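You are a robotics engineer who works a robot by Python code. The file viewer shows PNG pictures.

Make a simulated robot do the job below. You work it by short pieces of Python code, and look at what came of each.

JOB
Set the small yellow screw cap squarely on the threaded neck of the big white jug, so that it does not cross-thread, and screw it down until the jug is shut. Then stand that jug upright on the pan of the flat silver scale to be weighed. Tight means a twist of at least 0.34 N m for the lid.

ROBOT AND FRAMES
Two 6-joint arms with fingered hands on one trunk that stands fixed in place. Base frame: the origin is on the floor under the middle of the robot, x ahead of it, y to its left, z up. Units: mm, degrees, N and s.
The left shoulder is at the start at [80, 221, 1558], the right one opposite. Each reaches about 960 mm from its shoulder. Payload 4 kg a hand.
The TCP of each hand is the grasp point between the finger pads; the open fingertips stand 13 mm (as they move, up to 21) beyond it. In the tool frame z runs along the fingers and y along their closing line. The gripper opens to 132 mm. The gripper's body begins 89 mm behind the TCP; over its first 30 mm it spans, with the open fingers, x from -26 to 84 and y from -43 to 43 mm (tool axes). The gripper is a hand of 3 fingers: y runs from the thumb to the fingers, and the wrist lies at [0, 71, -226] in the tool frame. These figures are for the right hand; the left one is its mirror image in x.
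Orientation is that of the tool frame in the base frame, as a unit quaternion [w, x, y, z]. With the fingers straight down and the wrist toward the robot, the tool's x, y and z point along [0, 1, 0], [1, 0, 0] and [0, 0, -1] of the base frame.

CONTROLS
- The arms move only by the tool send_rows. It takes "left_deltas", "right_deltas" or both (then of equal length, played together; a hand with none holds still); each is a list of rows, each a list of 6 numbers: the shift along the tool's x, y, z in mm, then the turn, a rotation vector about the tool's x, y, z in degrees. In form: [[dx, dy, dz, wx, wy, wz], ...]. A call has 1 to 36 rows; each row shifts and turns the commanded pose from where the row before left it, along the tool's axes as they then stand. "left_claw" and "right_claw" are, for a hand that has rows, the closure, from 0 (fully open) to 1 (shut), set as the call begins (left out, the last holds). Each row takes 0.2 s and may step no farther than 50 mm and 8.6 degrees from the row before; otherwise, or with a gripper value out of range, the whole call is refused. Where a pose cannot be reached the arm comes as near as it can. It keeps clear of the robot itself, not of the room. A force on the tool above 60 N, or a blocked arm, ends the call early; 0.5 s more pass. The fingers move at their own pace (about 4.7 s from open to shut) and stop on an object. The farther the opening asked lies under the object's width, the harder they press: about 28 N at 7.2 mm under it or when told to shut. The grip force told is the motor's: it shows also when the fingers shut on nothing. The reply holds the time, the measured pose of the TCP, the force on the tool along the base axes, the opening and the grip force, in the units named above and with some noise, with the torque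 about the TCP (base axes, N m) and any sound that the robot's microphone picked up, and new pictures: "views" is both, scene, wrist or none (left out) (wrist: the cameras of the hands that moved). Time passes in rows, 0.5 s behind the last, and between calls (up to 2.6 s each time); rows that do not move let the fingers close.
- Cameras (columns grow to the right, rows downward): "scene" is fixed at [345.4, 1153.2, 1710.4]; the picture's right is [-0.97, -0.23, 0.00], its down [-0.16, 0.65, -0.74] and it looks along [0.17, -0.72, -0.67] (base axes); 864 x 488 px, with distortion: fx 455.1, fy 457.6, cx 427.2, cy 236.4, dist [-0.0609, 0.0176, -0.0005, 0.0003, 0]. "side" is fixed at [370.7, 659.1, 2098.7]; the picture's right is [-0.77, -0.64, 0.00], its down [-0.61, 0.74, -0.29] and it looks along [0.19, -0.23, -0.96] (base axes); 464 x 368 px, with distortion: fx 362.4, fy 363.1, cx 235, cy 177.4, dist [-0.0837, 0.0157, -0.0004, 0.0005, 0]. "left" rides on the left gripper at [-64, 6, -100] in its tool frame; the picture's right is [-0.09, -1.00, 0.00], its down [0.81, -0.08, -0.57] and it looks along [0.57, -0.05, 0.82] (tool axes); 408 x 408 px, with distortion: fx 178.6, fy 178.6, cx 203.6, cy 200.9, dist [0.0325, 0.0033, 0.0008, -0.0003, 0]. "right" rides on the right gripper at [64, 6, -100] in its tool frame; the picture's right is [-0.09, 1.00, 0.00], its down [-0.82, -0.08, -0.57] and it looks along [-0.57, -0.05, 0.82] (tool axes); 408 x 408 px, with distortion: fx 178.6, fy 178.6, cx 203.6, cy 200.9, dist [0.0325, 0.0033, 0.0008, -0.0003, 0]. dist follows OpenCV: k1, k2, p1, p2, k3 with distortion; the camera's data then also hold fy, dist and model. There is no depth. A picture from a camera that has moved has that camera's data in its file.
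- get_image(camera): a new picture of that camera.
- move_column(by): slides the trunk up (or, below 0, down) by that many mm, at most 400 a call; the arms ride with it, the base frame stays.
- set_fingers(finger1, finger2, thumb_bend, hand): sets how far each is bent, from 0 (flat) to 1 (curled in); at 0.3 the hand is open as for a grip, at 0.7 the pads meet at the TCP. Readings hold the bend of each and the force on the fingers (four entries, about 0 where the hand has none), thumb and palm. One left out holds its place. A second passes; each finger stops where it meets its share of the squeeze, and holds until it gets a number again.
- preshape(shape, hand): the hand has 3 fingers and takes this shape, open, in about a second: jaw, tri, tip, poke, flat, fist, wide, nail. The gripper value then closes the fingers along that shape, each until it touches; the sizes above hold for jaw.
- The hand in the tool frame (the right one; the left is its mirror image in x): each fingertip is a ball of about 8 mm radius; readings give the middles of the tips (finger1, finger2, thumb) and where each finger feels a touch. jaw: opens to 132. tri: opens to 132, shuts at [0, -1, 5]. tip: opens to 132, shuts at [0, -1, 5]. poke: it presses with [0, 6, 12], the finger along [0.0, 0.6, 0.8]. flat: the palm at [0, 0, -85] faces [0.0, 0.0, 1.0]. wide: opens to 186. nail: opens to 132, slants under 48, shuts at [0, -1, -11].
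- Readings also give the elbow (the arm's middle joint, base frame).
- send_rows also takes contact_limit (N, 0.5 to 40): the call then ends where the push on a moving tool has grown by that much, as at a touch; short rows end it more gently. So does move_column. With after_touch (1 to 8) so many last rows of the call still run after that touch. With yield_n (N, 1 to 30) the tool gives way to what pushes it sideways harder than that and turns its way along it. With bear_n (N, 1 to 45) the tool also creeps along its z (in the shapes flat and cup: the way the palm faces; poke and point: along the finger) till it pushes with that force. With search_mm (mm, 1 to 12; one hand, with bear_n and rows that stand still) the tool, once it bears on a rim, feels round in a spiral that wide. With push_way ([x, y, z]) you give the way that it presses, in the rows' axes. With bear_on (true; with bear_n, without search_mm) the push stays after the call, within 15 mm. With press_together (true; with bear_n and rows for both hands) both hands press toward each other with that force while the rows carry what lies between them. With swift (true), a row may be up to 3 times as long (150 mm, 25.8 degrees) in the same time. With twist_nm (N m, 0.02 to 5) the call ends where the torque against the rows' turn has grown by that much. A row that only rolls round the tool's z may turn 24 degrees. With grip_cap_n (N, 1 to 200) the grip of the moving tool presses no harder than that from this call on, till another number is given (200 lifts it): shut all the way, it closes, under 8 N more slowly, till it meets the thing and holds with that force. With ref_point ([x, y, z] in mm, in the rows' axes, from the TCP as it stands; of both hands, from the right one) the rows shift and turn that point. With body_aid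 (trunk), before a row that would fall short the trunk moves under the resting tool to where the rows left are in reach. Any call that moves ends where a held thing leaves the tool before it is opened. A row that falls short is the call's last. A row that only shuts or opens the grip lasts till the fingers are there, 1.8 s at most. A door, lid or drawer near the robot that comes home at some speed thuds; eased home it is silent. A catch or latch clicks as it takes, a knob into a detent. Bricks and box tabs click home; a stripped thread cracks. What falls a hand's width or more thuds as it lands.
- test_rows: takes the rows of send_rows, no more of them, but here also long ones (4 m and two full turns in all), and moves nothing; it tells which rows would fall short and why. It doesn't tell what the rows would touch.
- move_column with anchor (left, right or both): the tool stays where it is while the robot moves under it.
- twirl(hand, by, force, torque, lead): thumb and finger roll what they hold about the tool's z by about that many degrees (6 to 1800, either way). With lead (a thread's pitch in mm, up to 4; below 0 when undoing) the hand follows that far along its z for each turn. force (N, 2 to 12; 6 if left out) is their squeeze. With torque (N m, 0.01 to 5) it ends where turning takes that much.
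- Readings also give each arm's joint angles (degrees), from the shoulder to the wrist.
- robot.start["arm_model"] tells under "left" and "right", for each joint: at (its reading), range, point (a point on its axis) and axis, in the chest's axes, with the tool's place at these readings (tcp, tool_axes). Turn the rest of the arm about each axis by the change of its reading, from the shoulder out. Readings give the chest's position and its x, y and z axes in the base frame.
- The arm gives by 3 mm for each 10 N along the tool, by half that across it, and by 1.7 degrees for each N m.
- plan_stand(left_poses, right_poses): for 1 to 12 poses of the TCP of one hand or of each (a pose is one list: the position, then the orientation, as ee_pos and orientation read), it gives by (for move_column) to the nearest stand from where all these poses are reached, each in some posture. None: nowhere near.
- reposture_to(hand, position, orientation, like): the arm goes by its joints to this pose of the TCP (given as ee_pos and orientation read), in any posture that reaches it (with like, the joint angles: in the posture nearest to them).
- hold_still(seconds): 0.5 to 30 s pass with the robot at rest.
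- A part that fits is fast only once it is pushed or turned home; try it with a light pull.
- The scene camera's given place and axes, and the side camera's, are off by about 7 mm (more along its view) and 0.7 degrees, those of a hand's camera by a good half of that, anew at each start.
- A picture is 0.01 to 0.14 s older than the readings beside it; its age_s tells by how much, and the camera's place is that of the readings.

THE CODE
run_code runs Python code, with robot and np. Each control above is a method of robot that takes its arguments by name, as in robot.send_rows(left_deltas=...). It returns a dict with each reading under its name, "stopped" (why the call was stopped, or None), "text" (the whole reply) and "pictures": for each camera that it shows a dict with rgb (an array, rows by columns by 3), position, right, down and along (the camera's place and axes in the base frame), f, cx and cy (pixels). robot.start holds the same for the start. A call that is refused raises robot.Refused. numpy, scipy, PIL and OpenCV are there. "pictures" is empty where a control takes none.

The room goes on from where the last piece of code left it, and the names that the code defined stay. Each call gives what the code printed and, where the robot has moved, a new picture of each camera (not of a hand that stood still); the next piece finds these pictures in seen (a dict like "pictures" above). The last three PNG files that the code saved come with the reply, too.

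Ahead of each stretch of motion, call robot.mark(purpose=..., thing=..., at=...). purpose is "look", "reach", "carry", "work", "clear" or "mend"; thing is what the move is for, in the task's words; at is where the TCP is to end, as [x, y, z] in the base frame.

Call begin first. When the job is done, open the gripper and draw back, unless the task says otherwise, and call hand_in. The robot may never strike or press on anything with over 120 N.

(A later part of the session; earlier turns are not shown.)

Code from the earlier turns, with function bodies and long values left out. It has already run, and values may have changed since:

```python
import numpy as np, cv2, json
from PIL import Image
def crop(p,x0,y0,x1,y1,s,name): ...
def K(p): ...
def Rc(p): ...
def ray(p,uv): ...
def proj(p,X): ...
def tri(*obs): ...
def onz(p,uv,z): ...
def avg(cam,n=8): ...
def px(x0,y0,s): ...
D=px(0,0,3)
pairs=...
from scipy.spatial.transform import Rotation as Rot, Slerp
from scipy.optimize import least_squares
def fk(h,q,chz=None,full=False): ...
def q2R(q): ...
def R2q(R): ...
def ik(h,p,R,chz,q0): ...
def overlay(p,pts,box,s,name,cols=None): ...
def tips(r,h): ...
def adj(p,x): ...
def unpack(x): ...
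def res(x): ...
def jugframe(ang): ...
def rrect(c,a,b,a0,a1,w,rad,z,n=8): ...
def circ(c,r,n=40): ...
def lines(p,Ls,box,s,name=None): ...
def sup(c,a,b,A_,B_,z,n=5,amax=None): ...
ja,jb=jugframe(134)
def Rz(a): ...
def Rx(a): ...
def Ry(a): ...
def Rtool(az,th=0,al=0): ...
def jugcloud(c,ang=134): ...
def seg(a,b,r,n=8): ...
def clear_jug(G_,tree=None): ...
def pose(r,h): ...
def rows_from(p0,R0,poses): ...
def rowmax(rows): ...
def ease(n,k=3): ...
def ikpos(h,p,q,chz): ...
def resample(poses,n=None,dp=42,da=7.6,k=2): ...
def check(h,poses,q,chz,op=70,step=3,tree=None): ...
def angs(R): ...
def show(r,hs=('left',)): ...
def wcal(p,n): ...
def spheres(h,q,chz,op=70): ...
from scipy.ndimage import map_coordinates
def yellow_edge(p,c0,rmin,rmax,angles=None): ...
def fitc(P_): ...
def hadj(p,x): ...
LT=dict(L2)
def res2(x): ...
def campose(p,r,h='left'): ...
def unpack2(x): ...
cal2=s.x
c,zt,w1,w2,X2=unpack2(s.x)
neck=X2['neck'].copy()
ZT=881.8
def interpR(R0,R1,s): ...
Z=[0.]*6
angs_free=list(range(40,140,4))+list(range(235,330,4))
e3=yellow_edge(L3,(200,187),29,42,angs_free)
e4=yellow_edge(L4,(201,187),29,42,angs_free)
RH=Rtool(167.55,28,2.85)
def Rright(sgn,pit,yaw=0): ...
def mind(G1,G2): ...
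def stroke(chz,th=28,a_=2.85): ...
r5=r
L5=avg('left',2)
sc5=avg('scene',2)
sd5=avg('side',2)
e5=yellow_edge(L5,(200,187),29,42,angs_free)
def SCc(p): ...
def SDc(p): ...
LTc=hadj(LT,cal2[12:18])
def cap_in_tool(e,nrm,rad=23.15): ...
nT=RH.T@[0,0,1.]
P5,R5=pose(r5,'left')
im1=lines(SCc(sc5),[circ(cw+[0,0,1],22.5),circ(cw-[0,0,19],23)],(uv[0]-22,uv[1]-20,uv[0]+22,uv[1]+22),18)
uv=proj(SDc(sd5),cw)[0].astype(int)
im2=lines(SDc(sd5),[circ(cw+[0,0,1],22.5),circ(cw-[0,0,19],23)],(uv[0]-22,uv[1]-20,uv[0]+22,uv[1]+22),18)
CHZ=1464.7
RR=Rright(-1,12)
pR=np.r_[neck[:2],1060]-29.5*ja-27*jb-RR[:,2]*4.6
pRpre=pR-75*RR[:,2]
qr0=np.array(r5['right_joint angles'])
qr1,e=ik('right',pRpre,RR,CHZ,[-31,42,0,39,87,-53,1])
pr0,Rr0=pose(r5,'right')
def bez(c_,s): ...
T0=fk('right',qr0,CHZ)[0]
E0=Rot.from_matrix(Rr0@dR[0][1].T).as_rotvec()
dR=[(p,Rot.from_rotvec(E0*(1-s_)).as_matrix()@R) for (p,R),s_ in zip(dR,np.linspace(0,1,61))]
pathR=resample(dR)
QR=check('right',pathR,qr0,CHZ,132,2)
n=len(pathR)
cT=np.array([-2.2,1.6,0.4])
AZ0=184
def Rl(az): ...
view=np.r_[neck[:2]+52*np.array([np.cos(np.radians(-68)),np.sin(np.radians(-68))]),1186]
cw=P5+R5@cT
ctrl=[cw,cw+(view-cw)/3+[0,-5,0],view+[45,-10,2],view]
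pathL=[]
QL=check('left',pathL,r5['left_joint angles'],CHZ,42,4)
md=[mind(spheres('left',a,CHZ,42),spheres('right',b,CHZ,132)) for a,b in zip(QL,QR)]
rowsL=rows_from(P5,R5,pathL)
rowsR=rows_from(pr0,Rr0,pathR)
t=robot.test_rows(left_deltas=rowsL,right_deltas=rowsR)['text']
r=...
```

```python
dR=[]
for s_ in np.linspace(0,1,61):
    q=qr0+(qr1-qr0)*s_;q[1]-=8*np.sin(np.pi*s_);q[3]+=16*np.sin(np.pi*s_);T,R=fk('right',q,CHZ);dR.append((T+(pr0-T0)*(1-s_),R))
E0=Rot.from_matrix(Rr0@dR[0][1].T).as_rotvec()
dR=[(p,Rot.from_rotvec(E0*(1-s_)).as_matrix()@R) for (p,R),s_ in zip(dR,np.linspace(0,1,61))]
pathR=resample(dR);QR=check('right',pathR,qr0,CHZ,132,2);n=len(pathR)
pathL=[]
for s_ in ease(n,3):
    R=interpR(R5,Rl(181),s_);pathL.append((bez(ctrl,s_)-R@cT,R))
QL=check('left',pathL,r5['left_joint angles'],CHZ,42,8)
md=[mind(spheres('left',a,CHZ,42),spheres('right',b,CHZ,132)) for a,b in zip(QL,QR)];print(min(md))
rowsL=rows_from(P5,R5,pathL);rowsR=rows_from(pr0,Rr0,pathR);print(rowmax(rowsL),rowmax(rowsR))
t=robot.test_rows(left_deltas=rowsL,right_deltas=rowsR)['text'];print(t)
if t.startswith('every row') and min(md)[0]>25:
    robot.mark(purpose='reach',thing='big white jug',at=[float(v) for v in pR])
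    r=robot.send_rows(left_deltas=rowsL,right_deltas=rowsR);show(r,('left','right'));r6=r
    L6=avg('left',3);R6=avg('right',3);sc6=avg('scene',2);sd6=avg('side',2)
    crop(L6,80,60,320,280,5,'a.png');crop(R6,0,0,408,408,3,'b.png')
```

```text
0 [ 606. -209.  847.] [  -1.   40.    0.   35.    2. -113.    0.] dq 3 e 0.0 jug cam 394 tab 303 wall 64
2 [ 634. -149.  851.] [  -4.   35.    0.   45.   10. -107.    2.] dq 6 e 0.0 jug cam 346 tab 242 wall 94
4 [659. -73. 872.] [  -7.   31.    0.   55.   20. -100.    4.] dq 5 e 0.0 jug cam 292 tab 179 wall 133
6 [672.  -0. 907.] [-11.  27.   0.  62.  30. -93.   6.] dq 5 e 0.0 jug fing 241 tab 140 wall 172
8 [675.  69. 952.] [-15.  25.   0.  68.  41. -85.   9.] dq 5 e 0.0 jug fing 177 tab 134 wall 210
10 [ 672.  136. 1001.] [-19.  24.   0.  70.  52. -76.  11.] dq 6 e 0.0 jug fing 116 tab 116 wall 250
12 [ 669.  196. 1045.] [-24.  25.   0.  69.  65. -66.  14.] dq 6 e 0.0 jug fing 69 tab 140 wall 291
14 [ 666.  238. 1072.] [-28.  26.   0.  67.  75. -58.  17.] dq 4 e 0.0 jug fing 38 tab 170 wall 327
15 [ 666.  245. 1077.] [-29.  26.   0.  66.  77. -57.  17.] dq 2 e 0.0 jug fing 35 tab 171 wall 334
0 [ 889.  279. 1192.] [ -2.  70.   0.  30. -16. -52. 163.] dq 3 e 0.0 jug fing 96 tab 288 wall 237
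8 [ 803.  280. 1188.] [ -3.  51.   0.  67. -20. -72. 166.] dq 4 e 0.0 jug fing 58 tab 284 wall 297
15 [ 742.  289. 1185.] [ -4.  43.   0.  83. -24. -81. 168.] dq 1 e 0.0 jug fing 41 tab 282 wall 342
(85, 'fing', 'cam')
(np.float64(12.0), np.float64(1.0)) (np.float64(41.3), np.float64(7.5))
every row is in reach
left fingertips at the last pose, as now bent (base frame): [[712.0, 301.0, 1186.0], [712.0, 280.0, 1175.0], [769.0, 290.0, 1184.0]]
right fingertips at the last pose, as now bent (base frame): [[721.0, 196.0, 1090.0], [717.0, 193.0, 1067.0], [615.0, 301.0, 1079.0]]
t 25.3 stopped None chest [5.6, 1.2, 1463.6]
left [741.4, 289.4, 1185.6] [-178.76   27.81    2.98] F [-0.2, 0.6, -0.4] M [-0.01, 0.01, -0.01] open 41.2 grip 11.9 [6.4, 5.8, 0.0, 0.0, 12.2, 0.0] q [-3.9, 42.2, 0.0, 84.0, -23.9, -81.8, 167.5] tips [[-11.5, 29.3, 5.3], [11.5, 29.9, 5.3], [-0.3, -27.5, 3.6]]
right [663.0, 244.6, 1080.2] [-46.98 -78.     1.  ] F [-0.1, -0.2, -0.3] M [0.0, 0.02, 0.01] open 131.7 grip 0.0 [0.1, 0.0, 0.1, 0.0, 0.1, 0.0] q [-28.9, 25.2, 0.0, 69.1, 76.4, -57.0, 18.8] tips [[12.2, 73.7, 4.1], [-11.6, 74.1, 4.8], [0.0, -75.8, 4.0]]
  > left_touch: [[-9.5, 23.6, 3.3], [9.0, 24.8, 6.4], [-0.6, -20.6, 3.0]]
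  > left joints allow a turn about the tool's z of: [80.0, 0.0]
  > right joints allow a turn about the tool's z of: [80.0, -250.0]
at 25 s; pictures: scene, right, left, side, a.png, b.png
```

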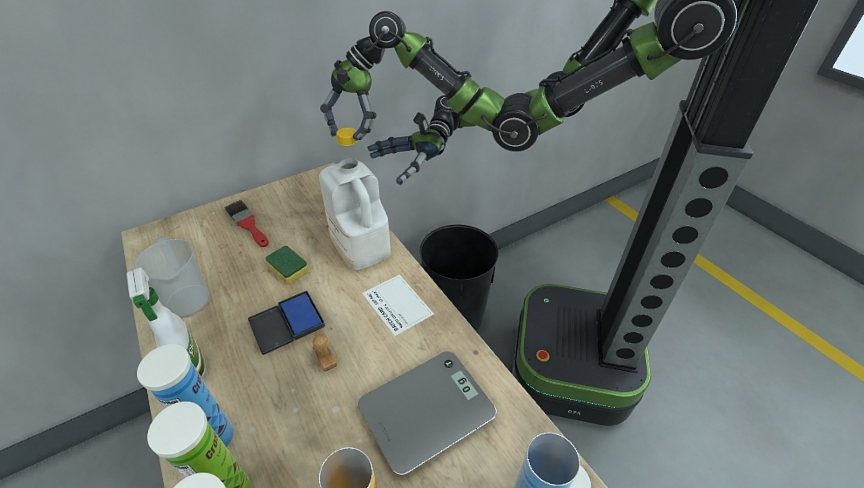

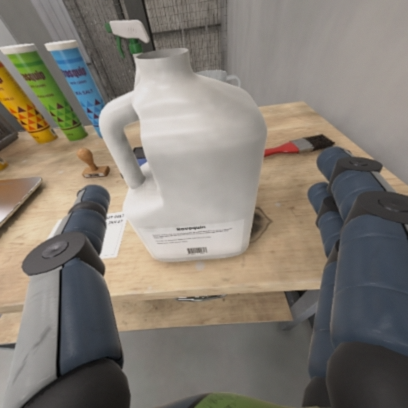

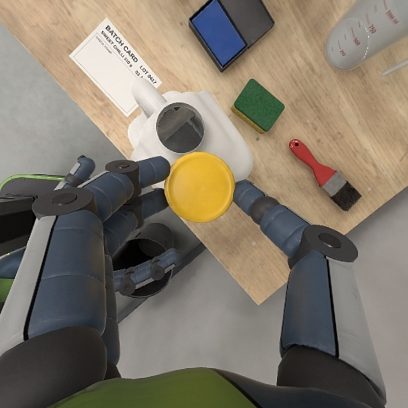

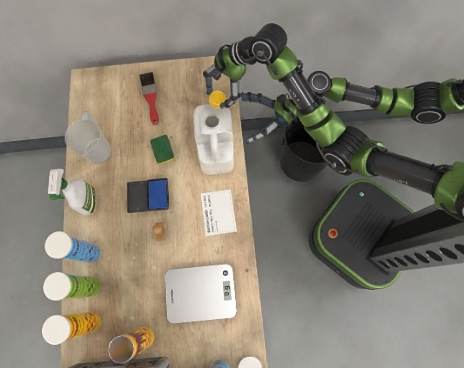

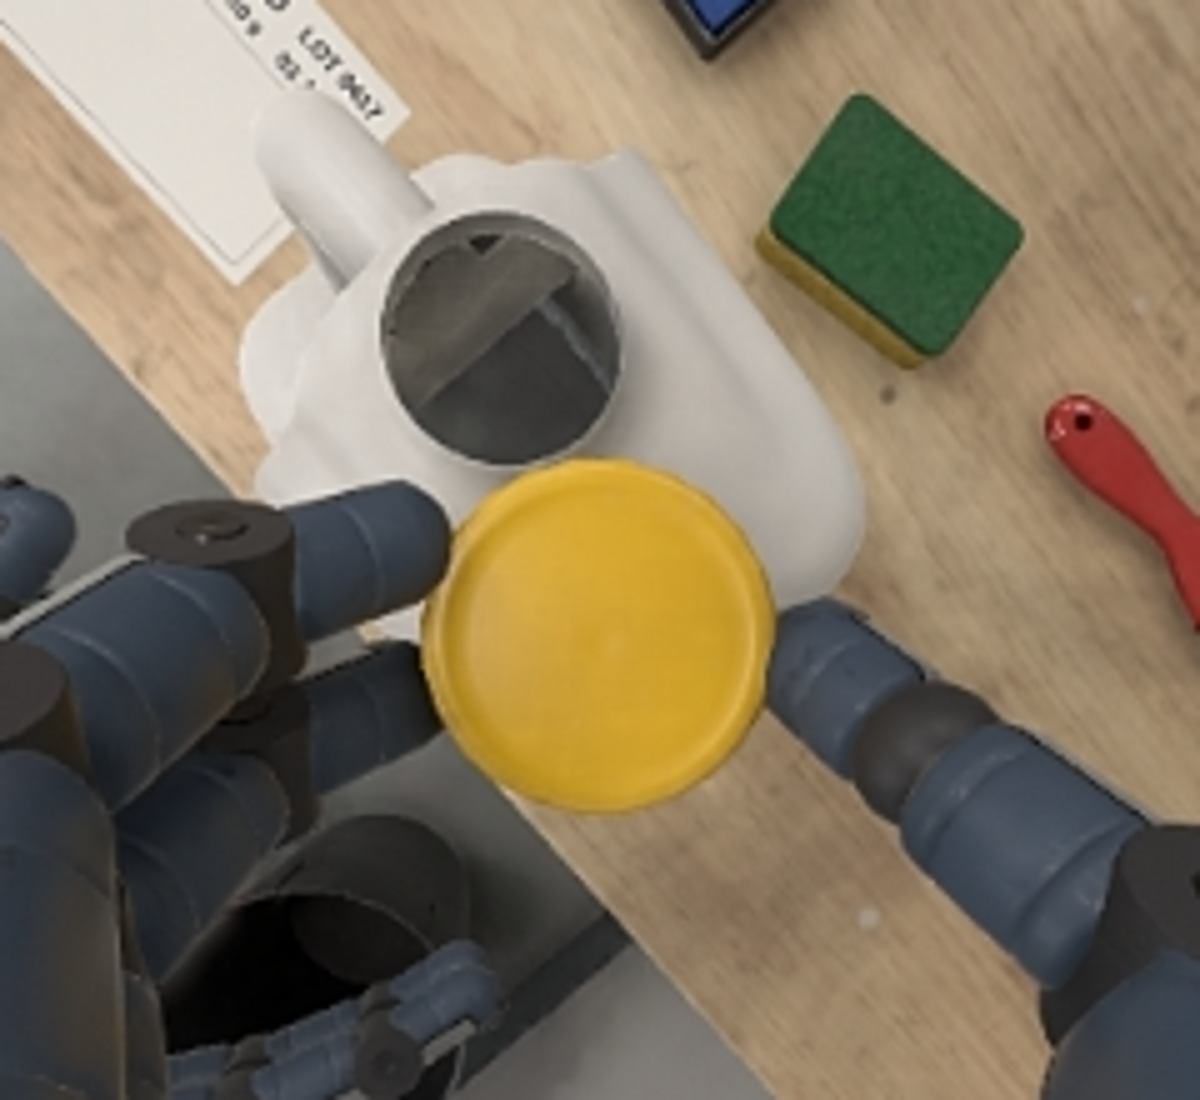

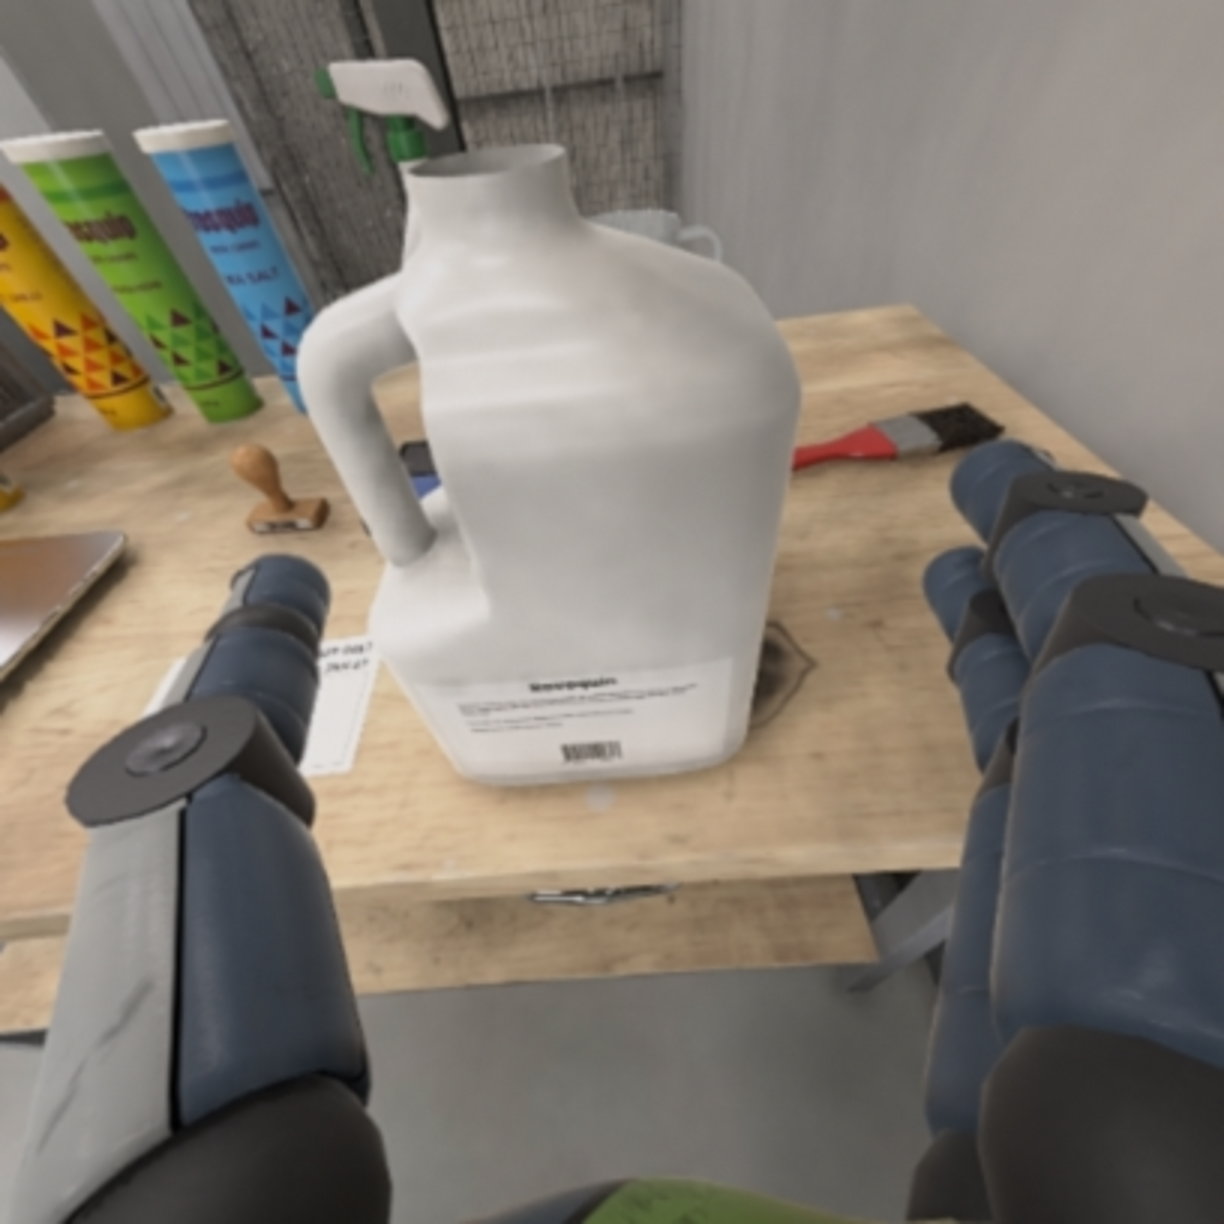

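```python
def grad_edge(p,c0,rmin,rmax,angles,sign=1):
    g=p.get('rgbf',p['rgb']).astype(float).mean(2);pts=[]
    for a in np.radians(angles):
        rr=np.arange(rmin,rmax,.1);v=map_coordinates(g,[c0[1]+rr*np.sin(a),c0[0]+rr*np.cos(a)],order=3)
        i=np.argmax(sign*np.gradient(v));pts.append([c0[0]+rr[i]*np.cos(a),c0[1]+rr[i]*np.sin(a)])
    return np.array(pts)
def handcam(p,r,h,x):
    P_,R=pose(r,h);q=dict(p);q['position']=(p['position']+P_+R@[-64 if h=='left' else 64,6,-100.])/2;return hadj(q,x)
def tcp_est(p,r,h):
    P_,R=pose(r,h);return (P_+p['position']-R@[-64 if h=='left' else 64,6,-100.])/2,R
L6c=handcam(L6,r6,'left',cal2[12:18])
en6=grad_edge(L6,(180,127),22,27.5,[a for a in range(0,360,6) if not 55<a<85])
for z in [1134,1137,1140]: print(z,fitc(np.array([onz(L6c,uv,z)[:2] for uv in en6])))
RT=dict(R6);RT['position']=np.array([64,6,-100.]);RT['right'],RT['down'],RT['along']=(q2R(r6['right_orientation']).T@Rc(R6)).T
ko=[([12,74,4.6],D(1000,482)),([-12,74,4.6],D(966,583)),([0,-75,4],D(279,592))]
wo=[(X2['wh2'],D(835,612)),(X2['tableFL'],D(909,304)),(X2['card1'],D(352,771)),(X2['neck'],D(486,161))]
def fr(x): return np.concatenate([x[:3]/3,x[3:]/.3]+[(proj(hadj(RT,x),P_)[0]-uv)/1. for P_,uv in ko]+[(proj(handcam(R6,r6,'right',x),P_)[0]-uv)/1. for P_,uv in wo])
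s=least_squares(fr,np.zeros(6));calR=s.x;print(calR,s.fun)
R6c=handcam(R6,r6,'right',calR)
print(tri((R6c,D(486,161)),(L6c,fitc(en6)[:2]),(SCc(sc6),pairs['neck'][0])))
lines(R6c,[sup(neck,ja,jb,83,57,ZT+5,6),sup(neck,ja,jb,83,57,1030,6,24),sup(neck,ja,jb,83,57,1060,6,24),sup(neck,ja,jb,83,57,1080,6,24),circ(neck,21),circ(neck-[0,0,18],21)],(80,30,300,280),5,'a.png');
lines(L6c,[sup(neck,ja,jb,83,57,1005,6),sup(neck,ja,jb,83,57,1078,6,24),circ(neck,21)],(110,60,270,220),7,'b.png');
```

```text
1134 [720.61 340.76  21.31]
1137 [720.79 339.99  20.93]
1140 [720.97 339.21  20.55]
[-2.04  1.54  6.43  0.46 -0.11  0.13] [-0.68  0.51  2.14  1.55 -0.35  0.42 -0.64 -0.19 -0.98  0.87  1.38  1.34  0.44  0.43 -0.02 -0.03 -0.14 -0.34  0.16 -2.19]
(array([ 720.5,  339.9, 1137. ]), [0.9, 0.7, 0.8])
at 25 s; pictures: a.png, b.png
```

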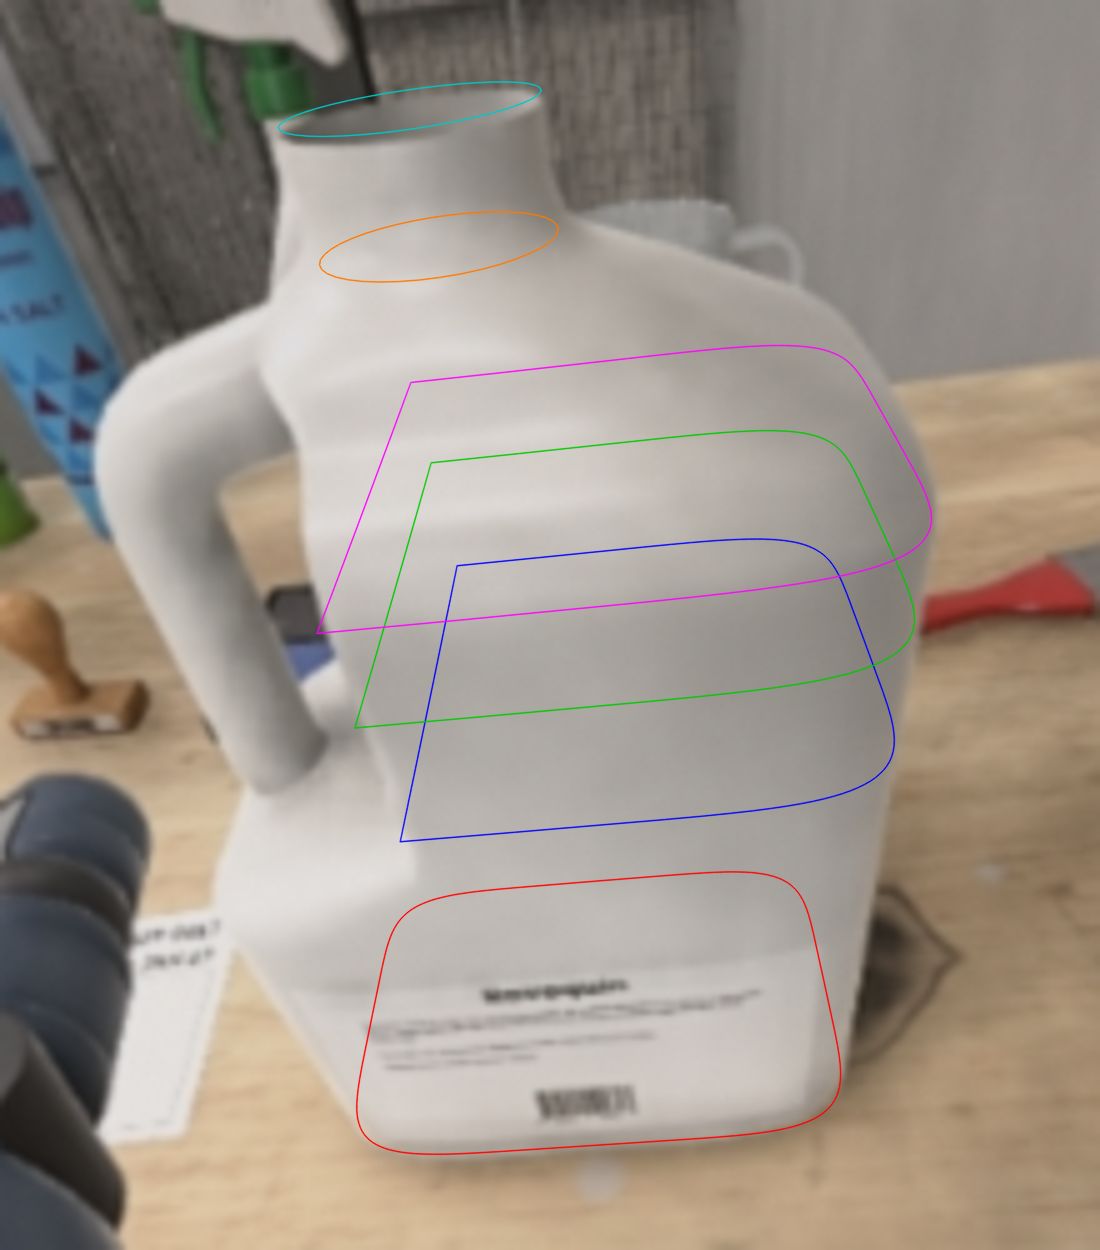

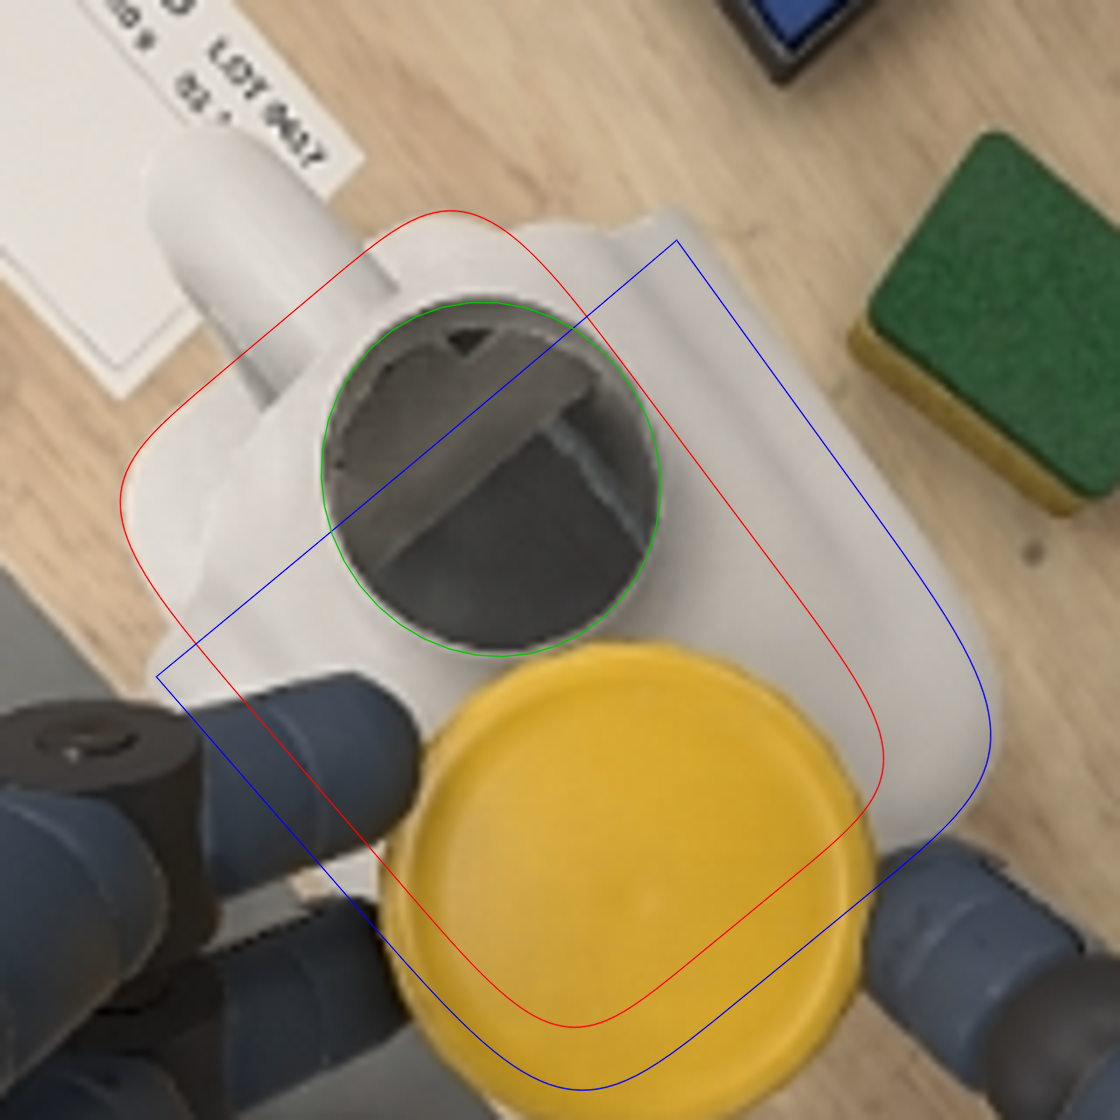

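```python
neck=np.array([720.8,340.,1137.])
pR=np.r_[neck[:2],1060]-30*ja-30*jb-RR[:,2]*4.6+RR[:,1]*.5
pc,Rcur=tcp_est(R6,r6,'right');print(pc,pR)
poses=[(pc+(pR-pc)*s_,interpR(Rcur,RR,s_)) for s_ in ease(6,2)]
robot.mark(purpose='reach',thing='big white jug',at=[float(v) for v in pR])
r=robot.send_rows(right_deltas=rows_from(pc,Rcur,poses));show(r,('right',));r7=r
L7=avg('left',1);R7=avg('right',1)
en7=grad_edge(L7,(180,127),21,28.5,[a for a in range(0,360,6) if not 55<a<85]);print(fitc(en6),fitc(en7));print(tcp_est(R7,r7,'right')[0])
crop(R7,0,0,408,408,3,'a.png');crop(L7,80,60,320,280,5,'b.png')
```

```text
[ 663.31  244.81 1080.27] [ 717.17  294.09 1060.96]
t 27.9 stopped None chest [6.0, 1.5, 1463.6]
right [719.3, 292.6, 1060.6] [-45.24 -77.85  -0.83] F [0.1, 0.2, 1.0] M [-0.01, 0.0, 0.01] open 131.7 grip 0.0 [0.0, 0.1, 0.0, 0.0, 0.0, 0.0] q [-30.5, 42.3, 0.0, 36.7, 86.4, -53.2, 0.7] tips [[12.2, 73.7, 4.1], [-11.6, 74.1, 4.8], [0.0, -75.8, 4.0]]
  > left_touch: [[-9.0, 24.1, 4.1], [8.1, 25.1, 6.8], [0.5, -20.2, 3.0]]
  > right joints allow a turn about the tool's z of: [50.0, -240.0]
[179.6  126.91  24.51] [179.53 127.2   24.53]
[ 719.19  292.62 1060.48]
at 28 s; pictures: scene, right, side, a.png, b.png
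```

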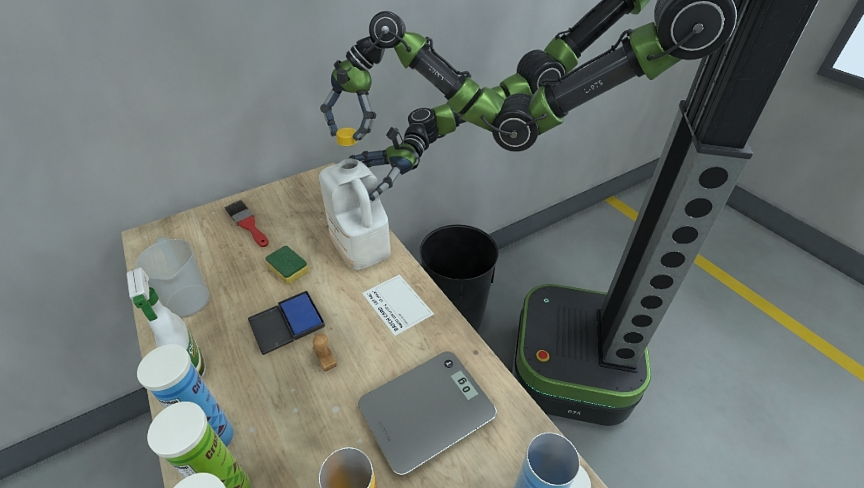

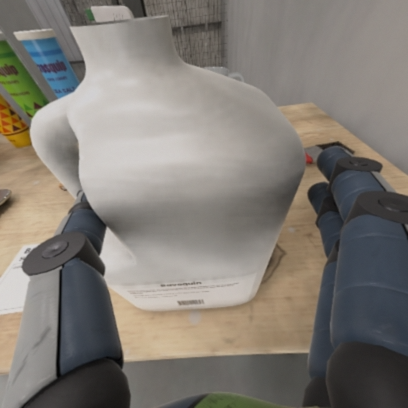

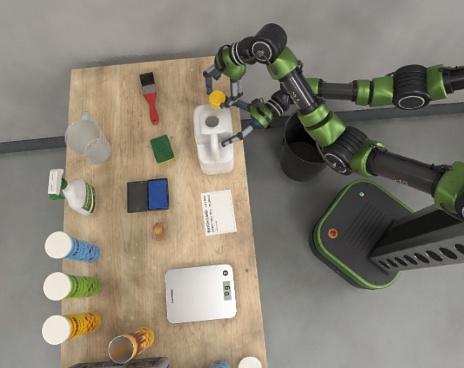

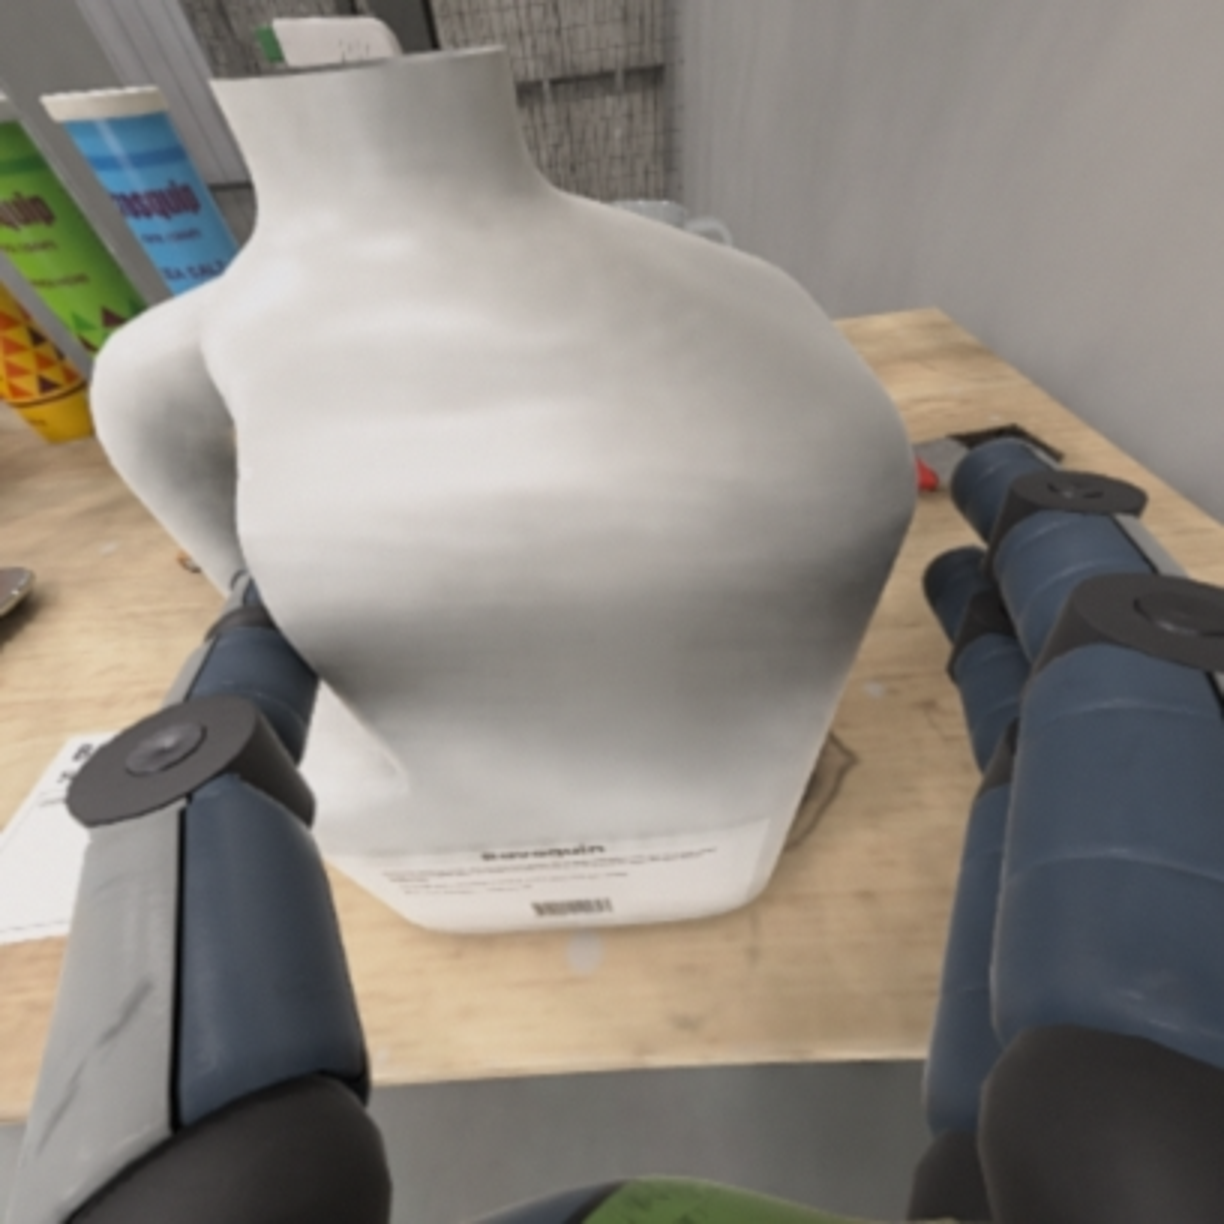

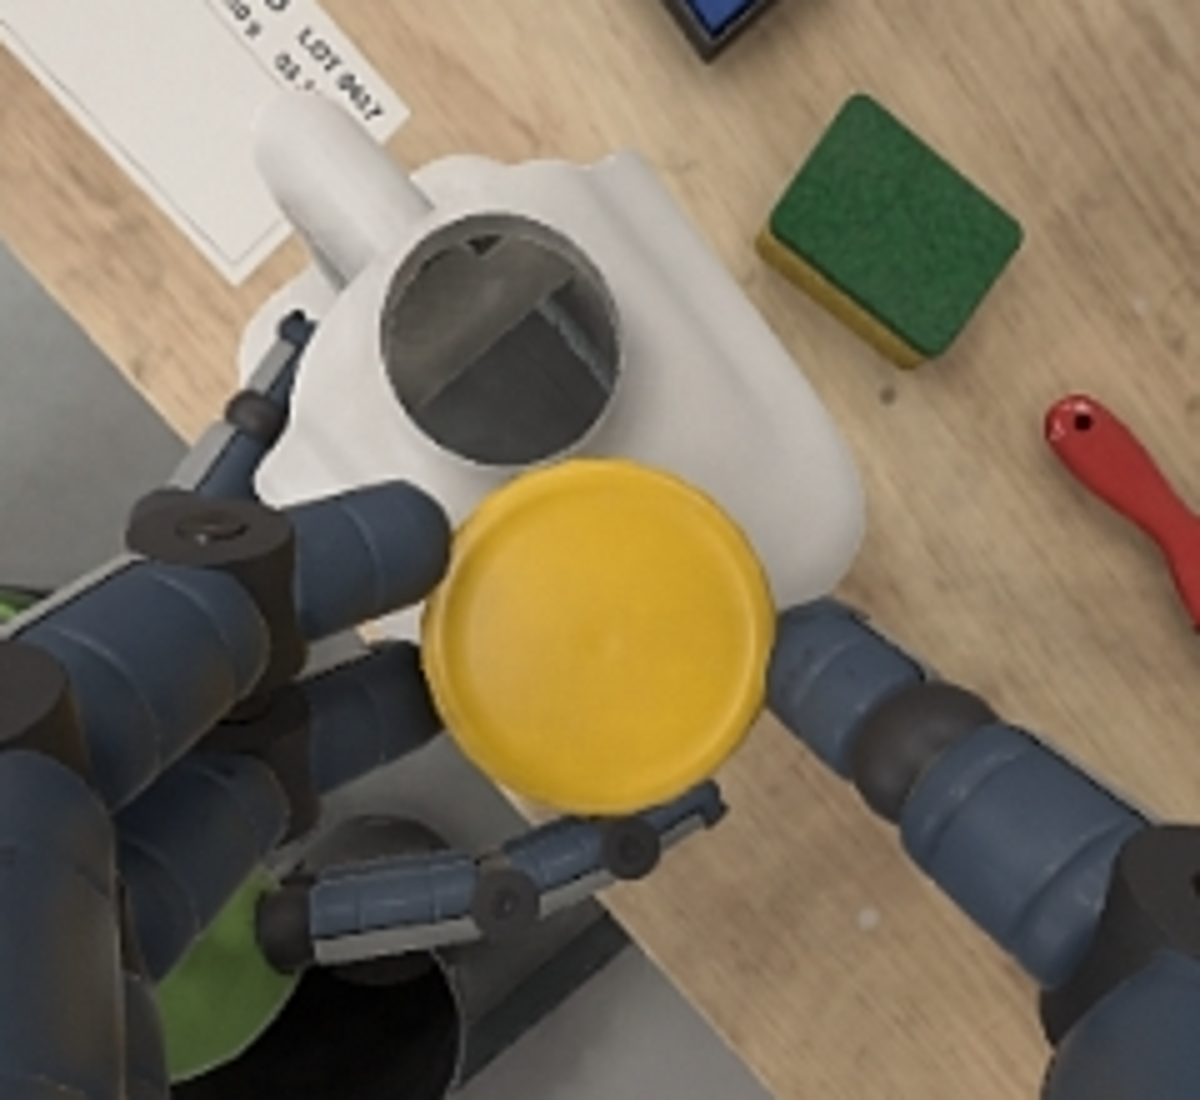

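```python
r=robot.send_rows(right_deltas=[[0,-2.5,0,0,0,0]]+[Z]*6,right_claw=1.0,grip_cap_n=20);show(r,('left','right'));r8=r
L8=avg('left',2);R8=avg('right',1);sc8=avg('scene',2);sd8=avg('side',2)
en8=grad_edge(L8,(180,127),19,30,[a for a in range(0,360,6) if not 45<a<95]);print(fitc(en7),fitc(en8))
crop(R8,0,0,408,408,3,'a.png');crop(L8,80,60,320,280,5,'b.png')
Image.fromarray(np.hstack([lines(SCc(p),[sup(neck,ja,jb,83,57,ZT+5,6),circ(neck,21)],(305,120,415,280),7) for p in (sc6,sc8)])).save('c.png')
```

```text
t 29.7 stopped None chest [6.2, 0.8, 1465.7]
left [740.6, 288.4, 1184.7] [-178.76   27.81    2.98] F [0.3, 0.2, 0.3] M [0.01, -0.01, 0.0] open 41.2 grip 11.5 [6.5, 5.9, 0.1, 0.0, 12.2, 0.0] q [-3.9, 42.2, 0.0, 84.1, -23.9, -81.8, 167.5] tips [[-11.5, 29.3, 5.3], [11.5, 29.9, 5.3], [-0.3, -27.5, 3.6]]
right [715.5, 295.1, 1060.5] [-44.3  -78.04  -1.51] F [0.2, 0.9, -0.5] M [-0.03, 0.0, 0.01] open 106.1 grip 20.1 [9.6, 9.4, 0.0, 0.0, 20.3, 0.0] q [-30.7, 41.9, 0.0, 37.5, 86.2, -53.0, 1.2] tips [[12.5, 60.3, 6.3], [-12.2, 60.1, 5.7], [-0.4, -60.8, 4.3]]
  > left_mean force: [0.11, -0.08, -0.09]
  > left_touch: [[-9.3, 24.4, 4.3], [9.2, 24.8, 6.8], [0.3, -21.5, 2.7]]
  > right_mean force: [-0.19, 0.4, 0.09]
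  > right_touch: [[10.9, 55.0, 6.0], [-10.8, 55.6, 6.0], [0.4, -55.6, 5.2]]
  > right joints allow a turn about the tool's z of: [60.0, -240.0]
[179.53 127.2   24.53] [179.4  127.38  24.38]
at 30 s; pictures: scene, right, side, a.png, b.png, c.png
```

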